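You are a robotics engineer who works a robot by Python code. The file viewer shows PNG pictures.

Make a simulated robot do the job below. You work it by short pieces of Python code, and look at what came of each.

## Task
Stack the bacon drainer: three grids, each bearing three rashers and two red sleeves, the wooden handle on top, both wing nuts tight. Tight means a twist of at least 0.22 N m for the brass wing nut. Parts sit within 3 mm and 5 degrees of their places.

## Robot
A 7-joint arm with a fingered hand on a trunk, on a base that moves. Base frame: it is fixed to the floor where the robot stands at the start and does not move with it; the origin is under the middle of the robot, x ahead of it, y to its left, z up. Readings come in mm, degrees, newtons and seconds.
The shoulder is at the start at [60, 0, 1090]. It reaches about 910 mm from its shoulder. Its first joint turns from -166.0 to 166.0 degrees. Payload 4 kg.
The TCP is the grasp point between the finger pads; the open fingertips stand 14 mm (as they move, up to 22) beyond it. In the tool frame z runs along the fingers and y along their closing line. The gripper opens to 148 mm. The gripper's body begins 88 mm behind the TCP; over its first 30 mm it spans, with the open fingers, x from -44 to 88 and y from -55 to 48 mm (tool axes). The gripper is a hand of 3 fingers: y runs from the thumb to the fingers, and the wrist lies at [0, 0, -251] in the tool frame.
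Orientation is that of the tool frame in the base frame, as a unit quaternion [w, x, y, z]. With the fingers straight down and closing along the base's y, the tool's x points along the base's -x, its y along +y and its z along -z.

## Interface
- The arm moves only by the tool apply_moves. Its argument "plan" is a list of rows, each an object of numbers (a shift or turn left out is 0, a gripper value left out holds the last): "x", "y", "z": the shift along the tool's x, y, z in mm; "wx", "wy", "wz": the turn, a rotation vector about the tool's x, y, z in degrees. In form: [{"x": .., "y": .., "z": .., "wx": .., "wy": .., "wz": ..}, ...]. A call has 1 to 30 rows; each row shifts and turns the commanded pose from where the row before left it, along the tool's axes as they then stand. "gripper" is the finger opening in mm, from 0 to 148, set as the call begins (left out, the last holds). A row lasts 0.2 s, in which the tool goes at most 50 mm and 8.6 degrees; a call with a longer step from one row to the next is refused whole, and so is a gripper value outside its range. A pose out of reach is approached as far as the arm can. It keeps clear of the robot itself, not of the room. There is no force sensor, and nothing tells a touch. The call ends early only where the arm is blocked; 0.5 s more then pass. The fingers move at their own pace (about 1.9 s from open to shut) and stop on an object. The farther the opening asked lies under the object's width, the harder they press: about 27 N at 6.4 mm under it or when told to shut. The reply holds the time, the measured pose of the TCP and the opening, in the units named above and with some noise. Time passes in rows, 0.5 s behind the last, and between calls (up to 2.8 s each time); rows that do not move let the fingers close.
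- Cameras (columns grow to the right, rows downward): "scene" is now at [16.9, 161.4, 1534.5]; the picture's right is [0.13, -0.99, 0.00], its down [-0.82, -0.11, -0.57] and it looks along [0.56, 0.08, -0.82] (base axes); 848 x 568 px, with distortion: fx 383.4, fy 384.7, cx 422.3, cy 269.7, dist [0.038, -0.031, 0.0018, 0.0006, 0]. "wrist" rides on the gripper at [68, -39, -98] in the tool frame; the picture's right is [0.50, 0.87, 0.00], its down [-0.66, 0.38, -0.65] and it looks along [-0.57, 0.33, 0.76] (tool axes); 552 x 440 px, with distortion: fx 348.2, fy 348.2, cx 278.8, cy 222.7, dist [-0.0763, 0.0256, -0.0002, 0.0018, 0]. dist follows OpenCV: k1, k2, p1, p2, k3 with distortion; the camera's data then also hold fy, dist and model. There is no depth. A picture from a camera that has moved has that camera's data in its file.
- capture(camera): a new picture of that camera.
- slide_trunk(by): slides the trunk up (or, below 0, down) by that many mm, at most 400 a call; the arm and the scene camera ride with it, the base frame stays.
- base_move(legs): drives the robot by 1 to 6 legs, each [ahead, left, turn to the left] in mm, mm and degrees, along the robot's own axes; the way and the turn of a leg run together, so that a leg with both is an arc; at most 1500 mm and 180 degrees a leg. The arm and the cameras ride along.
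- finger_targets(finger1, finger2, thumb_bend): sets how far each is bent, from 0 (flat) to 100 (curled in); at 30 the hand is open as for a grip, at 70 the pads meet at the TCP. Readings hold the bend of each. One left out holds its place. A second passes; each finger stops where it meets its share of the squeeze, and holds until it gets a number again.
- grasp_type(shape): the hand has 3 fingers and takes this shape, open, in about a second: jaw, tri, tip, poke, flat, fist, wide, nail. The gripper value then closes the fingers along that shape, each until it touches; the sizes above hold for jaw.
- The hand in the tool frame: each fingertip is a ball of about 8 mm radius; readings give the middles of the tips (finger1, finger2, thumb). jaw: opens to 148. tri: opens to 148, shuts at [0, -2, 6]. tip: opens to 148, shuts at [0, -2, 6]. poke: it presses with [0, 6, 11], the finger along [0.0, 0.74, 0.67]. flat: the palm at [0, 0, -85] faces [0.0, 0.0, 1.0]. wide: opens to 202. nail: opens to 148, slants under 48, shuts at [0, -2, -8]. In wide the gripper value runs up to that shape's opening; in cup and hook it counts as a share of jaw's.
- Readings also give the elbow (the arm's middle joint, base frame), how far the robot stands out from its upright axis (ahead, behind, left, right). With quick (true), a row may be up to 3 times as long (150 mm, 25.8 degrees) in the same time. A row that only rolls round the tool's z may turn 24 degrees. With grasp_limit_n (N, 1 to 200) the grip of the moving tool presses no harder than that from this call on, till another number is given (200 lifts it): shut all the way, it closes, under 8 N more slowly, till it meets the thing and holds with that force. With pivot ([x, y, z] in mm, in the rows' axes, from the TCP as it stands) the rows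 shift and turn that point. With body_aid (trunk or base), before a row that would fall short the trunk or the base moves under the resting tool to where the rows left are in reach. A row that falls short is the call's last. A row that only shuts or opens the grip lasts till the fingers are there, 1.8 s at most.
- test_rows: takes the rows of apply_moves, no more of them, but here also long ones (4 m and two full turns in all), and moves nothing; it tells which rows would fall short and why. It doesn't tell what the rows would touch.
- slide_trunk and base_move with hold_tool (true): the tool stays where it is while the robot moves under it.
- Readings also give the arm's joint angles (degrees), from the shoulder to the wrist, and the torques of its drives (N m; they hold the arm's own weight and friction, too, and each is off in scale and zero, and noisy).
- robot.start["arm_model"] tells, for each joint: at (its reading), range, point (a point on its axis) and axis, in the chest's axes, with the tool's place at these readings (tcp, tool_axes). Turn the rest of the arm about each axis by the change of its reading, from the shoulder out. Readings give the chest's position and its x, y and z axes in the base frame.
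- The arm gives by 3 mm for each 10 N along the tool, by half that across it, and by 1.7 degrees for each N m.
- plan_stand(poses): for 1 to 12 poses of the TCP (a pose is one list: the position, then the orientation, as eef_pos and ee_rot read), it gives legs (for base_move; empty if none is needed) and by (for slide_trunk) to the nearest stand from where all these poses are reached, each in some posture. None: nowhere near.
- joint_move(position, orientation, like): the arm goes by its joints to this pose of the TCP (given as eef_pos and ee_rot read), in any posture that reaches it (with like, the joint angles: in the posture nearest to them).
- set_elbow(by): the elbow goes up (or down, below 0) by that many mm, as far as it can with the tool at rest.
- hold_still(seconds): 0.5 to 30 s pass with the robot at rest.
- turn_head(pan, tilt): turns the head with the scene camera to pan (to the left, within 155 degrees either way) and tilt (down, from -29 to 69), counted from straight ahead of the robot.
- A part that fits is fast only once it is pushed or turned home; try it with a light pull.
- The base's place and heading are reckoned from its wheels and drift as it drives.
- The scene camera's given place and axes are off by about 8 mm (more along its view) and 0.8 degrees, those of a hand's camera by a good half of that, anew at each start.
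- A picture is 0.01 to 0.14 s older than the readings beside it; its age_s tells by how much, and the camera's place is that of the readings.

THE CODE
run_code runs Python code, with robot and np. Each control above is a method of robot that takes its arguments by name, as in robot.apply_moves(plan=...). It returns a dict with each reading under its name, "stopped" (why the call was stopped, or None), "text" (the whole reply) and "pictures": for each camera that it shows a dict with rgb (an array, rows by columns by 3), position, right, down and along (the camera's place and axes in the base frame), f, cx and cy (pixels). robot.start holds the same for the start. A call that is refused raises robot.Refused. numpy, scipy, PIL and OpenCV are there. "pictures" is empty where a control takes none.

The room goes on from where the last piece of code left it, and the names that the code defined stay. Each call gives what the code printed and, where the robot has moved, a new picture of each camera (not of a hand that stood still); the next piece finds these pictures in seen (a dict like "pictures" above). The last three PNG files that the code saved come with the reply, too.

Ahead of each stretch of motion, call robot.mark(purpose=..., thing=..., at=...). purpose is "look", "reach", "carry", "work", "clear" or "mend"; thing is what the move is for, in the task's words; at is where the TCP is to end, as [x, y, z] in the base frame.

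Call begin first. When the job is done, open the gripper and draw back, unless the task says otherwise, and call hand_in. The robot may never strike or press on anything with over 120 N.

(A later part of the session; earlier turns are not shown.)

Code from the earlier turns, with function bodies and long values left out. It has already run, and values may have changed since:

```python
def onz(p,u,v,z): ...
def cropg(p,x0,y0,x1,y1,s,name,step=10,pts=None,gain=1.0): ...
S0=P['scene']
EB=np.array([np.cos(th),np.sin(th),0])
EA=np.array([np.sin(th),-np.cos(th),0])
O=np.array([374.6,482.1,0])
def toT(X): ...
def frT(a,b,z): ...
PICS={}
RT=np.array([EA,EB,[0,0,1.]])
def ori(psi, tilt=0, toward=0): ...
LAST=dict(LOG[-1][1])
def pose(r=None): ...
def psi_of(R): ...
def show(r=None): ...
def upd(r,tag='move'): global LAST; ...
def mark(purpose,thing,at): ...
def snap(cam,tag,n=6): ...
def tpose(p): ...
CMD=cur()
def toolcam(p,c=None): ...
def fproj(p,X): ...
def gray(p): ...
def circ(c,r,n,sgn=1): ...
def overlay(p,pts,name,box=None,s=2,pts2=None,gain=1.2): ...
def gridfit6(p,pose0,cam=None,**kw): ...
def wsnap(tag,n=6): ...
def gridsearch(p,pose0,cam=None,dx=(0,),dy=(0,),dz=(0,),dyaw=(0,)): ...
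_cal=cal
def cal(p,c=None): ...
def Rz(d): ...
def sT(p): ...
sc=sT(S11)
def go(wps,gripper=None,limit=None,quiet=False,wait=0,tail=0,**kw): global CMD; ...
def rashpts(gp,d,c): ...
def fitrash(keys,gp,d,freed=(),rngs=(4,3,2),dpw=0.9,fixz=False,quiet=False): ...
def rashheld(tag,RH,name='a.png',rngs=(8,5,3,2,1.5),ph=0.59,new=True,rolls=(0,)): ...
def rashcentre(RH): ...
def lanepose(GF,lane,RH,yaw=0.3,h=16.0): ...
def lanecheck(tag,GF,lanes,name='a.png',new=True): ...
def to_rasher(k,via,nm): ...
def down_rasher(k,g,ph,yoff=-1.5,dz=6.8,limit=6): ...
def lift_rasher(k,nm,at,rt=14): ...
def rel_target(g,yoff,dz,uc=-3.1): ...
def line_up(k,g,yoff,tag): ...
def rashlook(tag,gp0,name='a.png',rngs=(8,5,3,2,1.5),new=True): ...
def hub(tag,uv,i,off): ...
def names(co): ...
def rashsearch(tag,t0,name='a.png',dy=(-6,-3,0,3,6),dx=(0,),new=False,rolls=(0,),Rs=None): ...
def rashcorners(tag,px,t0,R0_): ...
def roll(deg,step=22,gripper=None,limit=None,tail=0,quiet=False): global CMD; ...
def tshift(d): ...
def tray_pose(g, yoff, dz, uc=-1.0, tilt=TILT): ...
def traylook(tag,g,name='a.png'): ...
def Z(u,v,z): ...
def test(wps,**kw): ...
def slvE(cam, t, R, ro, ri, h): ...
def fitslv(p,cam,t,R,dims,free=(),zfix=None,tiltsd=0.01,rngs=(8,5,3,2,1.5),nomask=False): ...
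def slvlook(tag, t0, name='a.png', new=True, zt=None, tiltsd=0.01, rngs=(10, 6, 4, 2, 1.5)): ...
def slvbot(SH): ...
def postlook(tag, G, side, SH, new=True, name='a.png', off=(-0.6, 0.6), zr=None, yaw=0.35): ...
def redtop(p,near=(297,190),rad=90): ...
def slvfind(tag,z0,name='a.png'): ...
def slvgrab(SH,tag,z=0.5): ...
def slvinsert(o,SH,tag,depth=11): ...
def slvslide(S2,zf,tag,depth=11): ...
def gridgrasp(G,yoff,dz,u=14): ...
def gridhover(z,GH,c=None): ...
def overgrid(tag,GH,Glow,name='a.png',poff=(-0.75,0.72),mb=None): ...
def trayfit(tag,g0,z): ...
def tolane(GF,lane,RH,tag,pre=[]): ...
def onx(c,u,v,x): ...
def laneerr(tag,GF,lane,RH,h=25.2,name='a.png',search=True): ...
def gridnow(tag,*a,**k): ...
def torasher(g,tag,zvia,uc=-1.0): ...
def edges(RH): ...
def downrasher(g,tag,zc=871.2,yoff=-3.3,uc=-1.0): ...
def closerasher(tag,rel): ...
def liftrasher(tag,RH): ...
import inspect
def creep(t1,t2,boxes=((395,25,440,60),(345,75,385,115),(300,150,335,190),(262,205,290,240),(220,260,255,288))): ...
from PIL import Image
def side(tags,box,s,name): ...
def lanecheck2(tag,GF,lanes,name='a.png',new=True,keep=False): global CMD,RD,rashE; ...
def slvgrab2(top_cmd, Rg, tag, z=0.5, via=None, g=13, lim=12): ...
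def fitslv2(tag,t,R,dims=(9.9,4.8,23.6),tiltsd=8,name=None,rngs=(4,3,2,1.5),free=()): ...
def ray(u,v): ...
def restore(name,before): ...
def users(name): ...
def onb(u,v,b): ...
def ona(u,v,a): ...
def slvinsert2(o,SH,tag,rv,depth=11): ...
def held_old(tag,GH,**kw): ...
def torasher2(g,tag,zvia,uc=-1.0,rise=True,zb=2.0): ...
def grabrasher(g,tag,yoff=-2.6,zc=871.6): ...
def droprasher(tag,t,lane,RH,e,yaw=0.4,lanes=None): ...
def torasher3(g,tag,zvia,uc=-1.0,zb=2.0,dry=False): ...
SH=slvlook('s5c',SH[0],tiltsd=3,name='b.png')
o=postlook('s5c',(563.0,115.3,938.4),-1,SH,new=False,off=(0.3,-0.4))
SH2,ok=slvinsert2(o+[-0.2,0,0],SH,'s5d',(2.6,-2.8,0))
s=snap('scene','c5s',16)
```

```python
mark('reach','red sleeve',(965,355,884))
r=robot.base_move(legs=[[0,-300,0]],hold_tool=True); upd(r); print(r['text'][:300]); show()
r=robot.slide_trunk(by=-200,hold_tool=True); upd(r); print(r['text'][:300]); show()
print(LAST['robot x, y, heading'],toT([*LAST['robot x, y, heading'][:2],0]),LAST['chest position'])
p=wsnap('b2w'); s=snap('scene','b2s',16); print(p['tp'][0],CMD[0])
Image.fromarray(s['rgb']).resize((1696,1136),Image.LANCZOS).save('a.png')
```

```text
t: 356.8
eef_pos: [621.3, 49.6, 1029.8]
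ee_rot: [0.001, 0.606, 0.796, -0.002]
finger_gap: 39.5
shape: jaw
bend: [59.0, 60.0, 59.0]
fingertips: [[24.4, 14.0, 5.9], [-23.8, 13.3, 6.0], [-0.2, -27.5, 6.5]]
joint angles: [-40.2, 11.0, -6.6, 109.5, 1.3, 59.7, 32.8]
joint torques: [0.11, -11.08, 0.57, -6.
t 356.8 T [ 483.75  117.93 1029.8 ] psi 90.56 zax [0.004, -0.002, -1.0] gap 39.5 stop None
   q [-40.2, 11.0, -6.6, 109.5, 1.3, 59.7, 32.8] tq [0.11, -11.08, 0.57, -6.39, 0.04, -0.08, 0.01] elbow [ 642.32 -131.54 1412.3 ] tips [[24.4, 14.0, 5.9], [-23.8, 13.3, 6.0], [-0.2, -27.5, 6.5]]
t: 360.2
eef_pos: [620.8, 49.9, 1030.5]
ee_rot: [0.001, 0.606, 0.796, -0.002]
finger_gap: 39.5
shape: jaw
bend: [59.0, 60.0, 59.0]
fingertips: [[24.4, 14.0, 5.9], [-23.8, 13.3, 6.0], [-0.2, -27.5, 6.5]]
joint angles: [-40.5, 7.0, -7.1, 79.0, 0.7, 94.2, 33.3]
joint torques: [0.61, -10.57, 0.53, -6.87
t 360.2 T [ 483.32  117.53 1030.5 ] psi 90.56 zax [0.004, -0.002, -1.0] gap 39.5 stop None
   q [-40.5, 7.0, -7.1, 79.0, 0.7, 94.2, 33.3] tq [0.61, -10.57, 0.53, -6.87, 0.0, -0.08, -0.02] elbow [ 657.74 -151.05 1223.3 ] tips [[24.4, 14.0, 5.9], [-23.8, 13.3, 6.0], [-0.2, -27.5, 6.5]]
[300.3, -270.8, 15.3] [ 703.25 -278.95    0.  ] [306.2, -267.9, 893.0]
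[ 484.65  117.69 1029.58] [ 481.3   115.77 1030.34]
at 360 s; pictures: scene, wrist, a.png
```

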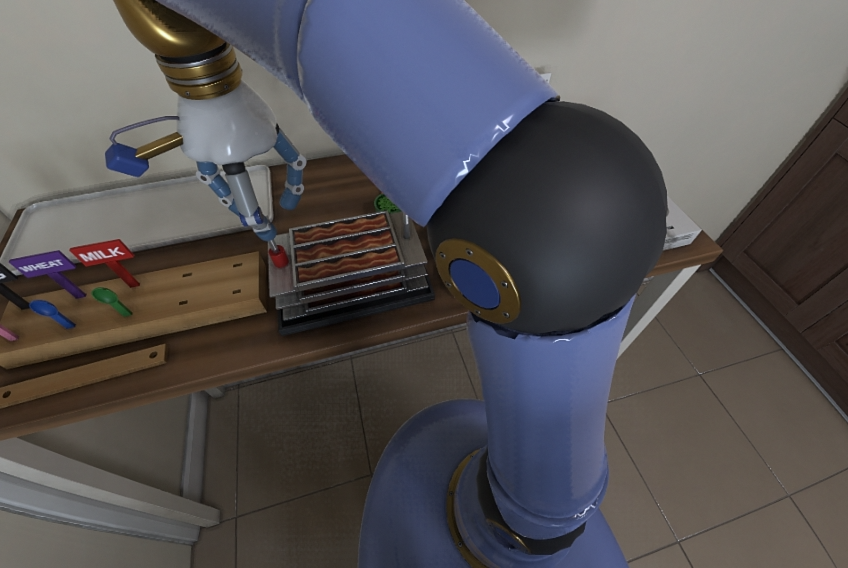

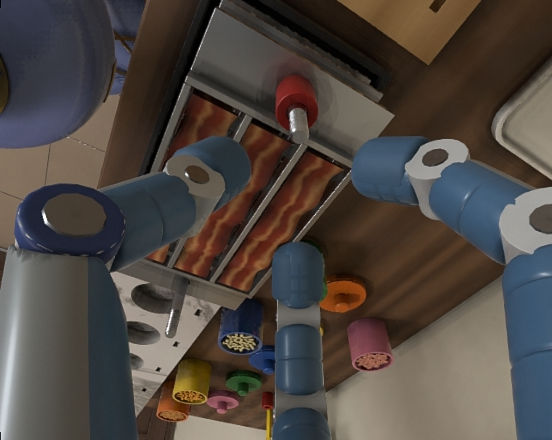

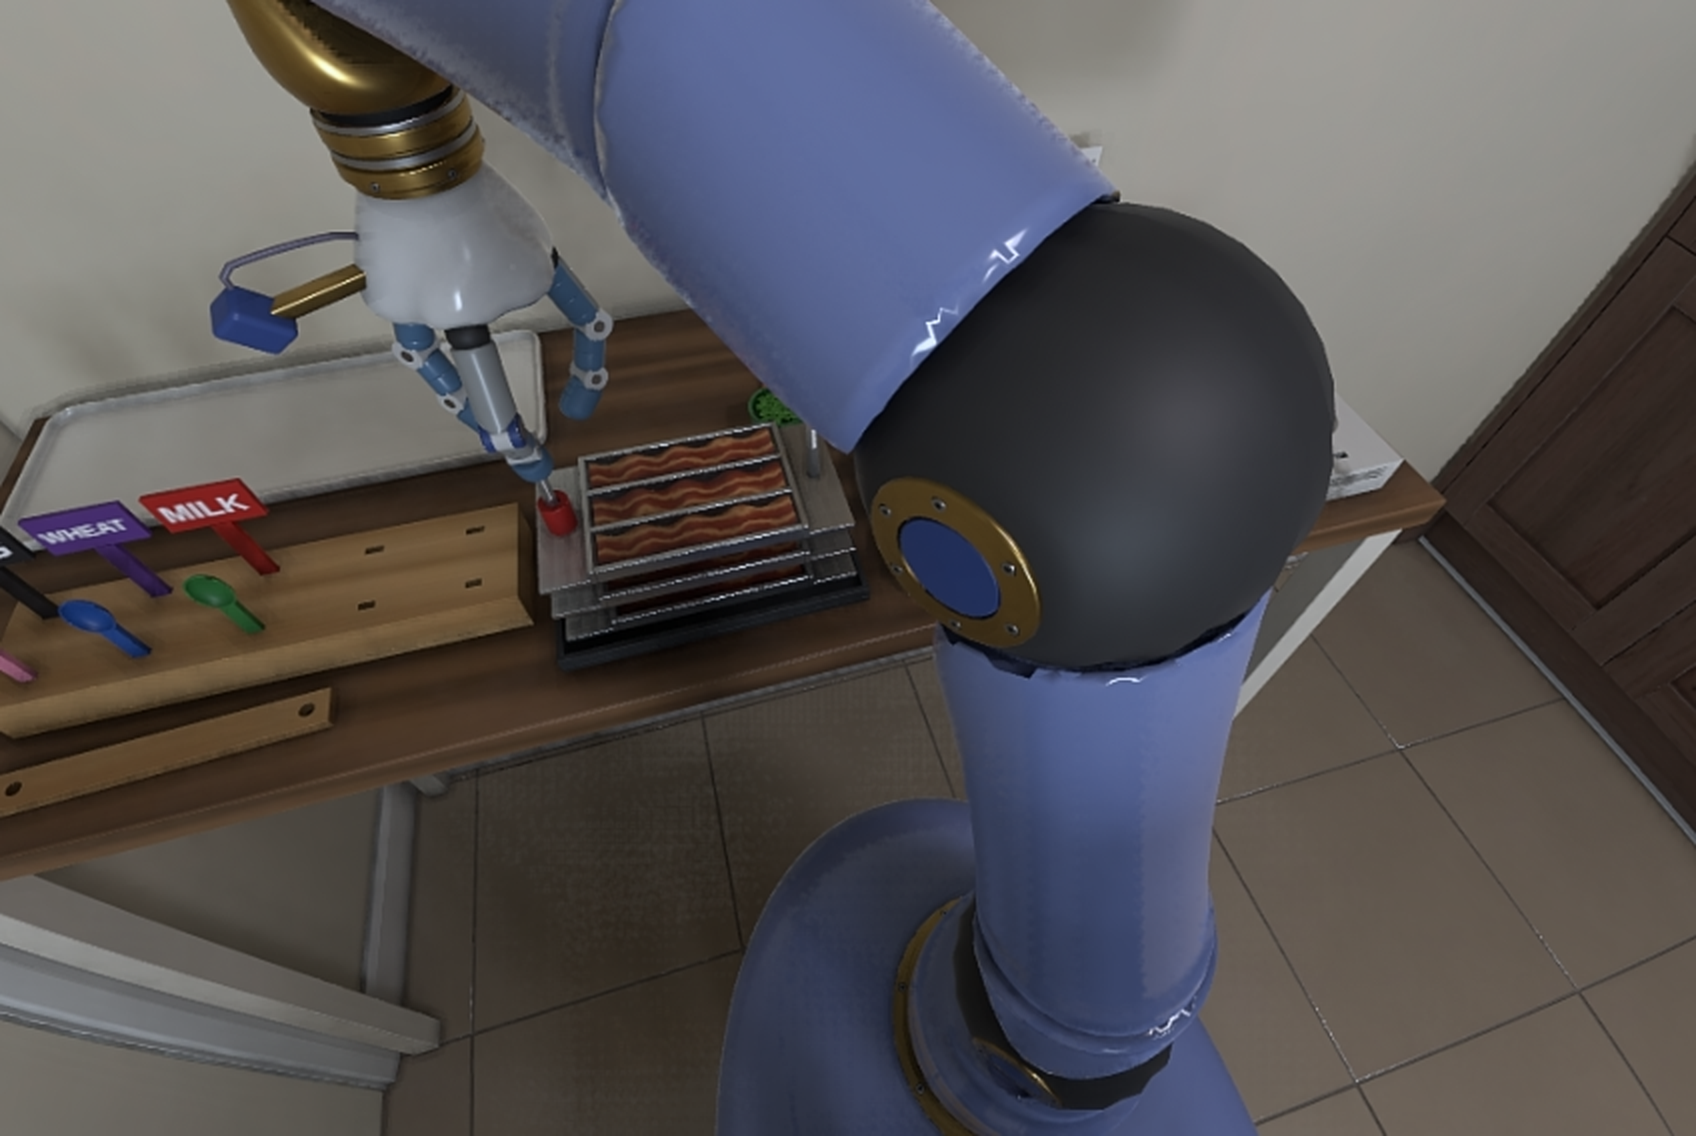

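```python
res_=[]
for k_ in ['s5f','b2w']:
    p=PICS[k_]; gray(p)
    t,R=gridsearch(p,(np.array([562.5,115.5,938.])+(0 if k_=='s5f' else np.array([3,1.,0])),Rz(0.3)),dx=np.arange(-4.5,4.6,1.5),dy=np.arange(-4,4.1,1),dz=(-1.5,0,1.5))
    t,R,info=gridfit6(p,(t,R),rngs=(4,3,2,1.5),prior=np.array([3,3,2,.3,.3,1])); yw=np.degrees(np.arctan2(R[1,0],R[0,0])); print(k_,t,yw,R[:,2],info['n'],info['med']); res_.append((t,yw))
print([ (k,users(k)) for k in ['O','EA','EB','RT']])
```

```text
s5f [563.   115.81 937.44] 0.3641300797934078 [-0. -0.  1.] 197 0.11758167014220539
b2w [566.09 116.51 937.68] 0.2132019838778349 [-0. -0.  1.] 200 0.11461706846651709
[('O', ['toT', 'frT']), ('EA', ['toT', 'frT']), ('EB', ['toT', 'frT']), ('RT', ['pose', 'tpose', 'sT'])]
at 360 s; pictures: none, as the robot has not moved
```

```python
SCN={k_:sT(p) for k_,p in PICS.items() if p['rgb'].shape[1]==848 and k_!='b2s'}
FRAME1=(O.copy(),EA.copy(),EB.copy(),RT.copy())
Gb=frT(res_[1][0][0],res_[1][0][1],0); dy_=res_[1][1]-res_[0][1]
EA=Rz(dy_)@EA; EB=Rz(dy_)@EB; RT=np.array([EA,EB,[0,0,1.]]); O=Gb-res_[0][0][0]*EA-res_[0][0][1]*EB
SCN['b2s']=sT(PICS['b2s']); p=wsnap('b2w'); CMD=(p['tp'][0]+[0,0,0.8],p['tp'][1]); print(CMD[0],psi_of(CMD[1])); show()
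cropg(PICS['c2s'],480,30,810,330,5,'a.png',gain=1.3) if False else None
ims=[PICS[k_]['rgb'][30:330,480:810] for k_ in ['S2','S3','S4','S11','S12','S13','S16','S20','S24','c0s','c1s','c2s']]
Image.fromarray(np.vstack([np.hstack(ims[i*4:i*4+4]) for i in range(3)])).save('a.png')
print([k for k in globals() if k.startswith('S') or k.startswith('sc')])
```

```text
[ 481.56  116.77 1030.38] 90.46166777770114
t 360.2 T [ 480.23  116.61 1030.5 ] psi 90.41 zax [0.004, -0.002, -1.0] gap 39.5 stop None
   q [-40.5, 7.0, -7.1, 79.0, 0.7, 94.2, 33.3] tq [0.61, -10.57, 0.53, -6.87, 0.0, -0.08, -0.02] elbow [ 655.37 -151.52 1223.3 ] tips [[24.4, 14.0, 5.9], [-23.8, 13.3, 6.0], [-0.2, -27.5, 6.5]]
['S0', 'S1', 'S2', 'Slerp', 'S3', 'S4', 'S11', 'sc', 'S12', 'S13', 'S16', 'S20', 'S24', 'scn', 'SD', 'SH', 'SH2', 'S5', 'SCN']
at 360 s; pictures: a.png
```

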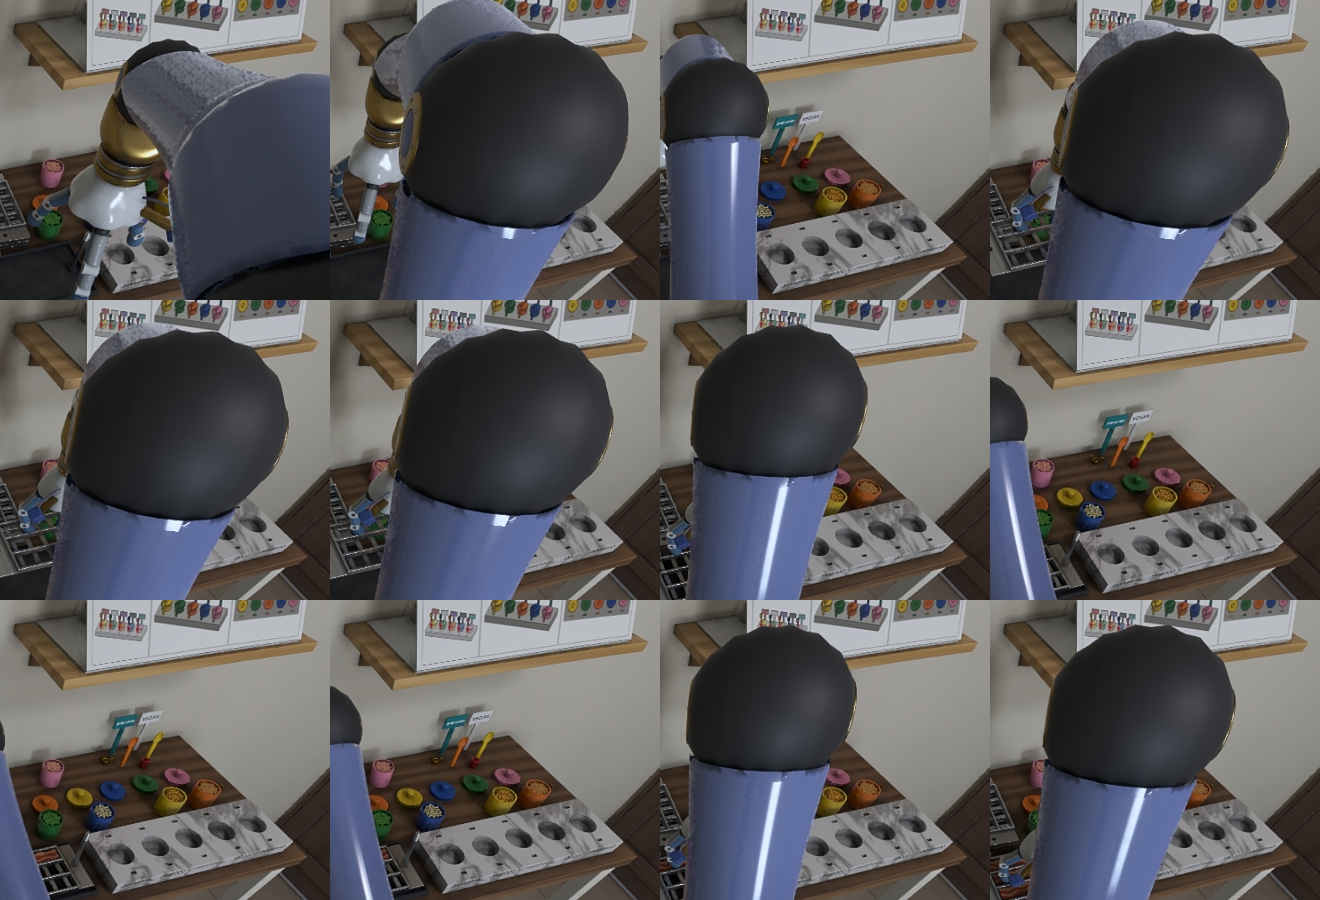

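```python
pp=dict(PICS['c0s']); pp['rgb']=((PICS['c0s']['rgb'].astype(float)+PICS['S24']['rgb']+PICS['S20']['rgb'])/3).round().astype(np.uint8)
cropg(pp,560,130,720,260,10,'a.png',gain=1.4)
cropg(pp,480,30,810,140,5,'b.png',gain=1.2)
for nm in ['S0','S1']:
    v=globals()[nm]; print(nm,type(v), (v.keys() if isinstance(v,dict) else v))
st=robot.start['pictures']['scene']; Image.fromarray(st['rgb']).resize((1696,1136),Image.LANCZOS).save('c.png')
```

```text
S0 <class 'dict'> dict_keys(['position', 'right', 'down', 'along', 'f', 'cx', 'cy', 'fy', 'dist', 'model', 'age_s', 'rgb'])
S1 <class 'numpy.ndarray'> [355.  62. 887.]
at 360 s; pictures: a.png, b.png, c.png
```

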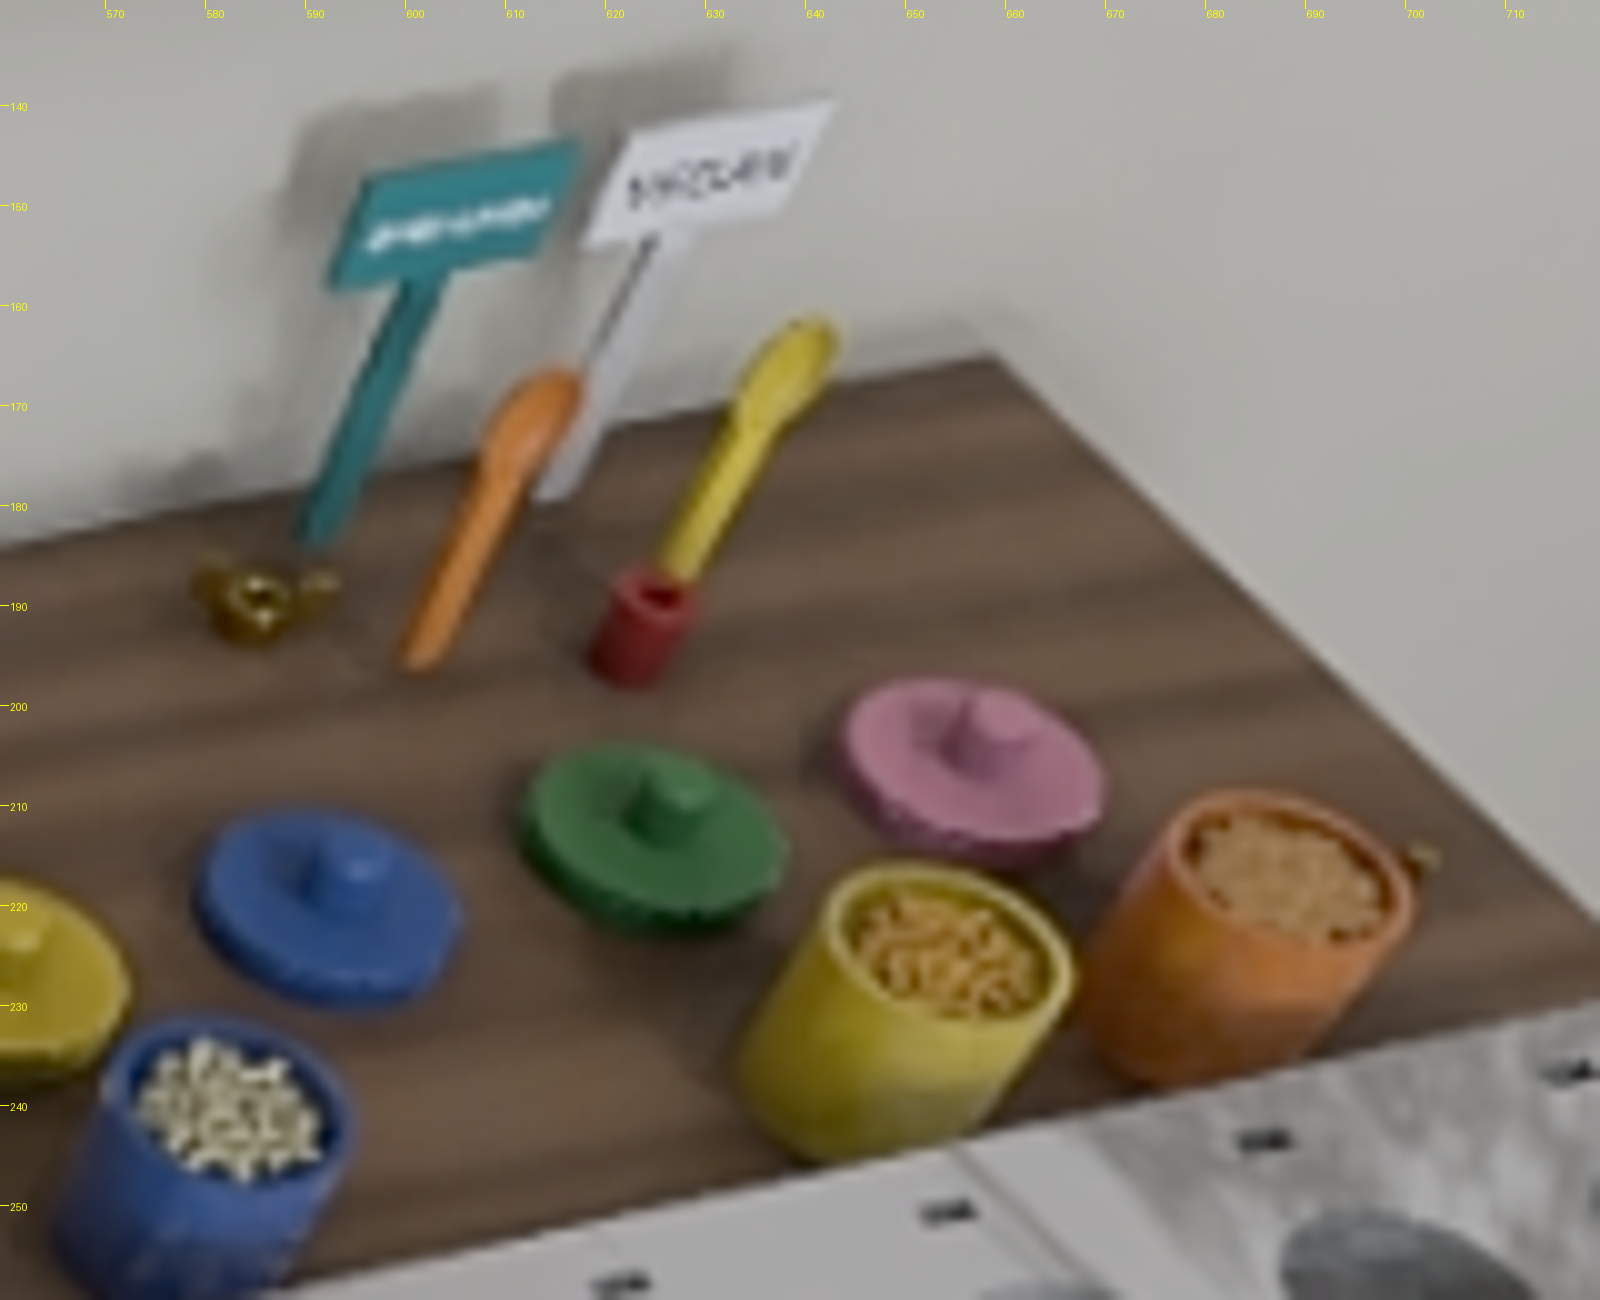

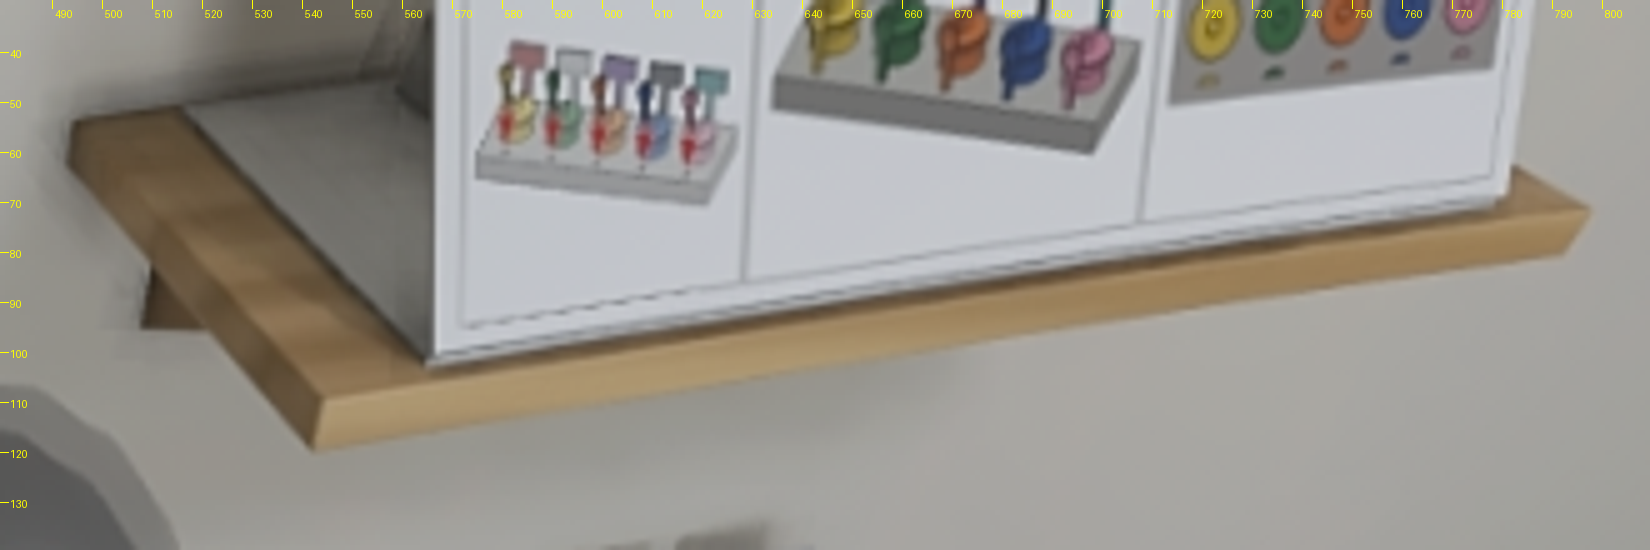

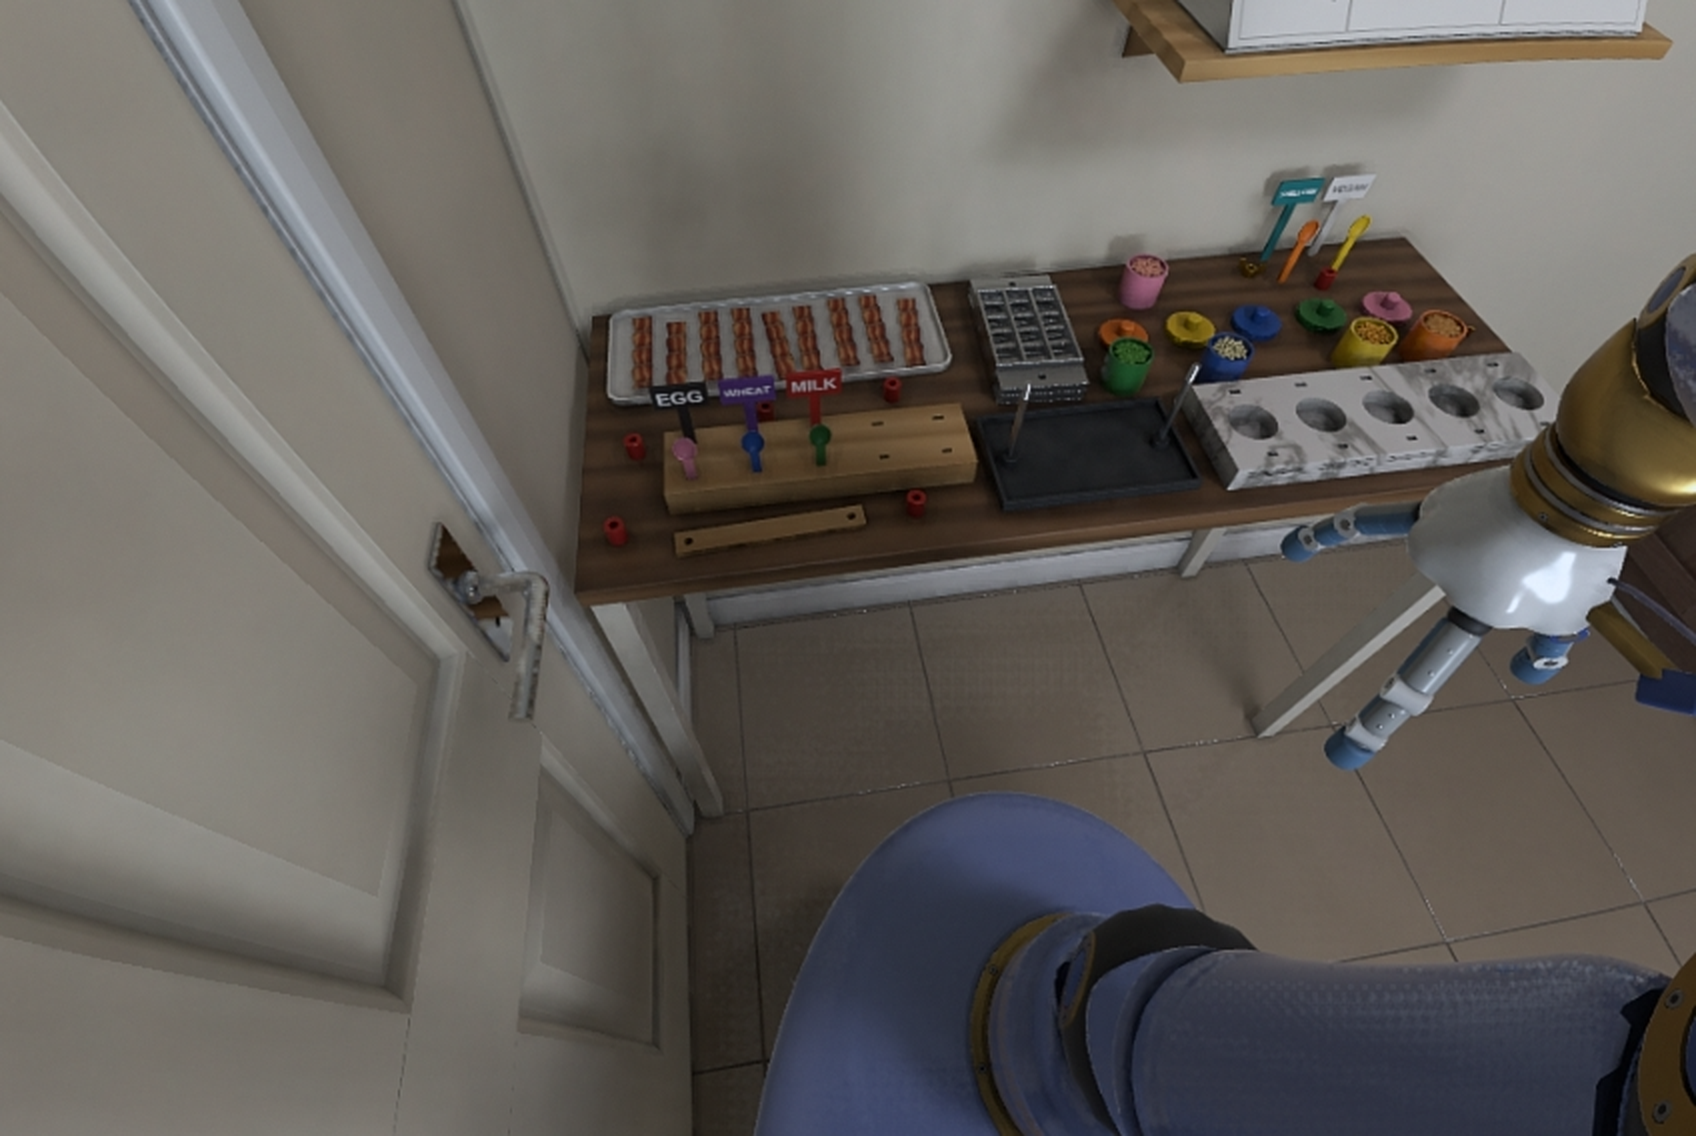

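```python
O_now=(O,EA,EB,RT); O,EA,EB,RT=FRAME1; s0=sT(S0); O,EA,EB,RT=O_now
s1=SCN['c0s']; print(s0['position'],s1['position'],sc['position'])
def tri(obs):
    A=np.zeros((3,3)); b=np.zeros(3); L=[]
    for c,u,v in obs:
        o,d=ray(c,u,v); M=np.eye(3)-np.outer(d,d); A+=M; b+=M@o; L.append((o,M))
    X=np.linalg.solve(A,b); return X,[round(float(np.linalg.norm(M@(X-o))),1) for o,M in L]
def vert(c,u,v,foot):
    o,d=ray(c,u,v); k=((np.array(foot[:2])-o[:2])@d[:2])/(d[:2]@d[:2]); return o+k*d
def onbp(c,u,v,b): o,d=ray(c,u,v); return o+d*(b-o[1])/d[1]
print('skirting',onz(s0,356,312.5,0),onz(s0,585,280.5,0),'table corners',onz(s0,704,118.5,860),onz(s1,658.5,164.5,860))
print('shelf FL bottom',tri([(s0,589.7,41),(s1,541.8,119.3)]),'top',tri([(s0,591.5,31),(s1,544,108.8)]))
print('shelf FR bottom',tri([(s0,832,28.5),(s1,791.8,79.8)]),'bracket',tri([(s0,560.5,28.5),(s1,507.3,94.8)]))
for b in(447,465,480): print(b,'shelf BL bottom',onbp(s1,492.5,61.5,b),'top',onbp(s1,493.5,53.3,b),'bracket',onbp(s1,507.3,94.8,b))
F={}
for nm,u,v in [('orange',601.2,195.3),('teal',590.5,183),('white',614,178.5),('yellow',625.5,190.5),('s6',621.8,195),('nut1',583.5,191.2)]:
    F[nm]=onz(s1,u,v,860); print(nm,F[nm])
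print('orange top',vert(s1,615.5,166,F['orange']),'neck',vert(s1,609,177.5,F['orange']),'yellow top',vert(s1,641.5,161,F['yellow']))
for nm,u,v in [('teal tl',595.5,146.5),('teal tr',617,143),('teal bl',592,158),('white tl',622,142),('white tr',643,139),('white bl',617,153.5)]: print(nm,onbp(s1,u,v,F['teal'][1]))
for nm,u,v,z in [('s6 top',624.8,188.7,883.5),('green knob',627,208,882),('pink knob',659.5,201,882),('blue knob',595.3,215.5,882),('yellow jar',654.5,224.5,914),('orange jar',688.5,216.3,914),('blue jar',582,239,914),('nut2 wing',702,214.8,884),('wing a',580.5,185.5,884),('wing b',591.5,187.5,884),('hub',585.3,188.7,874)]: print(nm,onz(s1,u,v,z))
w=cal(PICS['s2c']); w2=cal(PICS['s2e'])
print('wrist: orange foot',onz(w,350.3,348.5,860),onz(w2,356.5,403.5,860),'teal',onz(w,377.5,356.5,860),onz(w2,387.5,408.5,860),'nut',onz(w,380.5,340.5,860),onz(w2,389,393.5,860))
```

```text
[ 209.68 -432.24 1534.5 ] [ 270.73 -251.26 1539.2 ] [ 270.8  -251.38 1539.1 ]
skirting [ 34.36 429.93   0.  ] [1118.99  444.43    0.  ] table corners [1162.21  437.1   860.  ] [1154.26  446.5   860.  ]
shelf FL bottom (array([ 624.67,  271.07, 1184.31]), [2.1, 2.1]) top (array([ 626.02,  276.6 , 1199.31]), [1.0, 1.0])
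shelf FR bottom (array([1154.21,  276.31, 1183.6 ]), [1.8, 1.8]) bracket (array([ 671.02,  491.81, 1108.33]), [2.3, 2.3])
447 shelf BL bottom [ 600.89  447.   1204.71] top [ 600.59  447.   1219.31] bracket [ 644.52  447.   1134.19]
465 shelf BL bottom [ 609.4   465.   1196.09] top [ 609.09  465.   1211.06] bracket [ 654.15  465.   1123.75]
480 shelf BL bottom [ 616.49  480.   1188.9 ] top [ 616.18  480.   1204.19] bracket [ 662.18  480.   1115.05]
orange [930.19 374.36 860.  ]
teal [929.28 426.09 860.  ]
white [1000.28  425.78  860.  ]
yellow [1001.78  374.07  860.  ]
s6 [982.31 361.03 860.  ]
nut1 [894.18 401.25 860.  ]
orange top [930.48 374.05 952.69] neck [929.07 375.54 917.21] yellow top [1001.94  373.89  953.12]
teal tl [896.62 426.09 979.31]
teal tr [956.16 426.09 978.21]
teal bl [900.38 426.09 945.41]
white tl [969.92 426.09 978.53]
white tr [1030.25  426.09  976.19]
white bl [971.17 426.09 945.06]
s6 top [978.79 359.04 883.5 ]
green knob [944.24 295.82 882.  ]
pink knob [1036.28  296.58  882.  ]
blue knob [855.91 293.08 882.  ]
yellow jar [939.37 205.63 914.  ]
orange jar [1030.1   207.87  914.  ]
blue jar [760.77 209.05 914.  ]
nut2 wing [1101.17  225.74  884.  ]
wing a [876.1  400.21 884.  ]
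wing b [899.18 385.55 884.  ]
hub [890.84 395.35 874.  ]
wrist: orange foot [925.79 382.14 860.  ] [933.3  389.57 860.  ] teal [924.53 431.36 860.  ] [931.86 441.4  860.  ] nut [888.44 404.91 860.  ] [891.81 406.75 860.  ]
at 360 s; pictures: none, as the robot has not moved
```

```python
def onx(cam,u,v,x): o,d=ray(cam,u,v); return o+d*(x-o[0])/d[0]
for tag,dj,kn in [('s2a',(197.5,175.5),(75.5,214)),('s2b',(235.5,192),(120,222)),('g3a',(183.5,170),(56,213)),('p2c',(237,190),(127.5,225))]:
    cam=toolcam(PICS[tag]); print(tag,PICS[tag]['rd']['fingertips'][2],'distal',onx(cam,*dj,9.5),'knuckle',onx(cam,*kn,11.5))
cropg(PICS['b2s'],90,0,330,260,6,'a.png',gain=1.2)
scb=SCN['b2s']; tp,Rt=PICS['b2w']['tp']
def hp(X): return fproj(scb,np.atleast_2d(X)@Rt.T+tp)
pts=[circ((0,0,z),r_,36)[:,:3] for z,r_ in [(-88,44),(-110,44),(-150,30),(-181,30),(-215,36)]]
overlay(PICS['b2s'],hp(np.vstack(pts+[np.array(LAST['fingertips']),[[68,-39,-98]]])),'b.png',(90,0,330,260),6)
```

```text
s2a [-0.4, -28.1, 5.9] distal [  9.5  -36.54 -17.1 ] knuckle [ 11.5  -54.15 -44.66]
s2b [0.2, -14.6, 5.0] distal [  9.5  -26.27 -16.87] knuckle [ 11.5  -47.25 -42.7 ]
g3a [0.2, -31.7, 6.1] distal [  9.5 -40.1 -17.4] knuckle [ 11.5  -56.72 -45.97]
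p2c [-0.3, -15.1, 5.3] distal [  9.5  -25.95 -15.78] knuckle [ 11.5  -45.89 -42.73]
at 360 s; pictures: a.png, b.png
```

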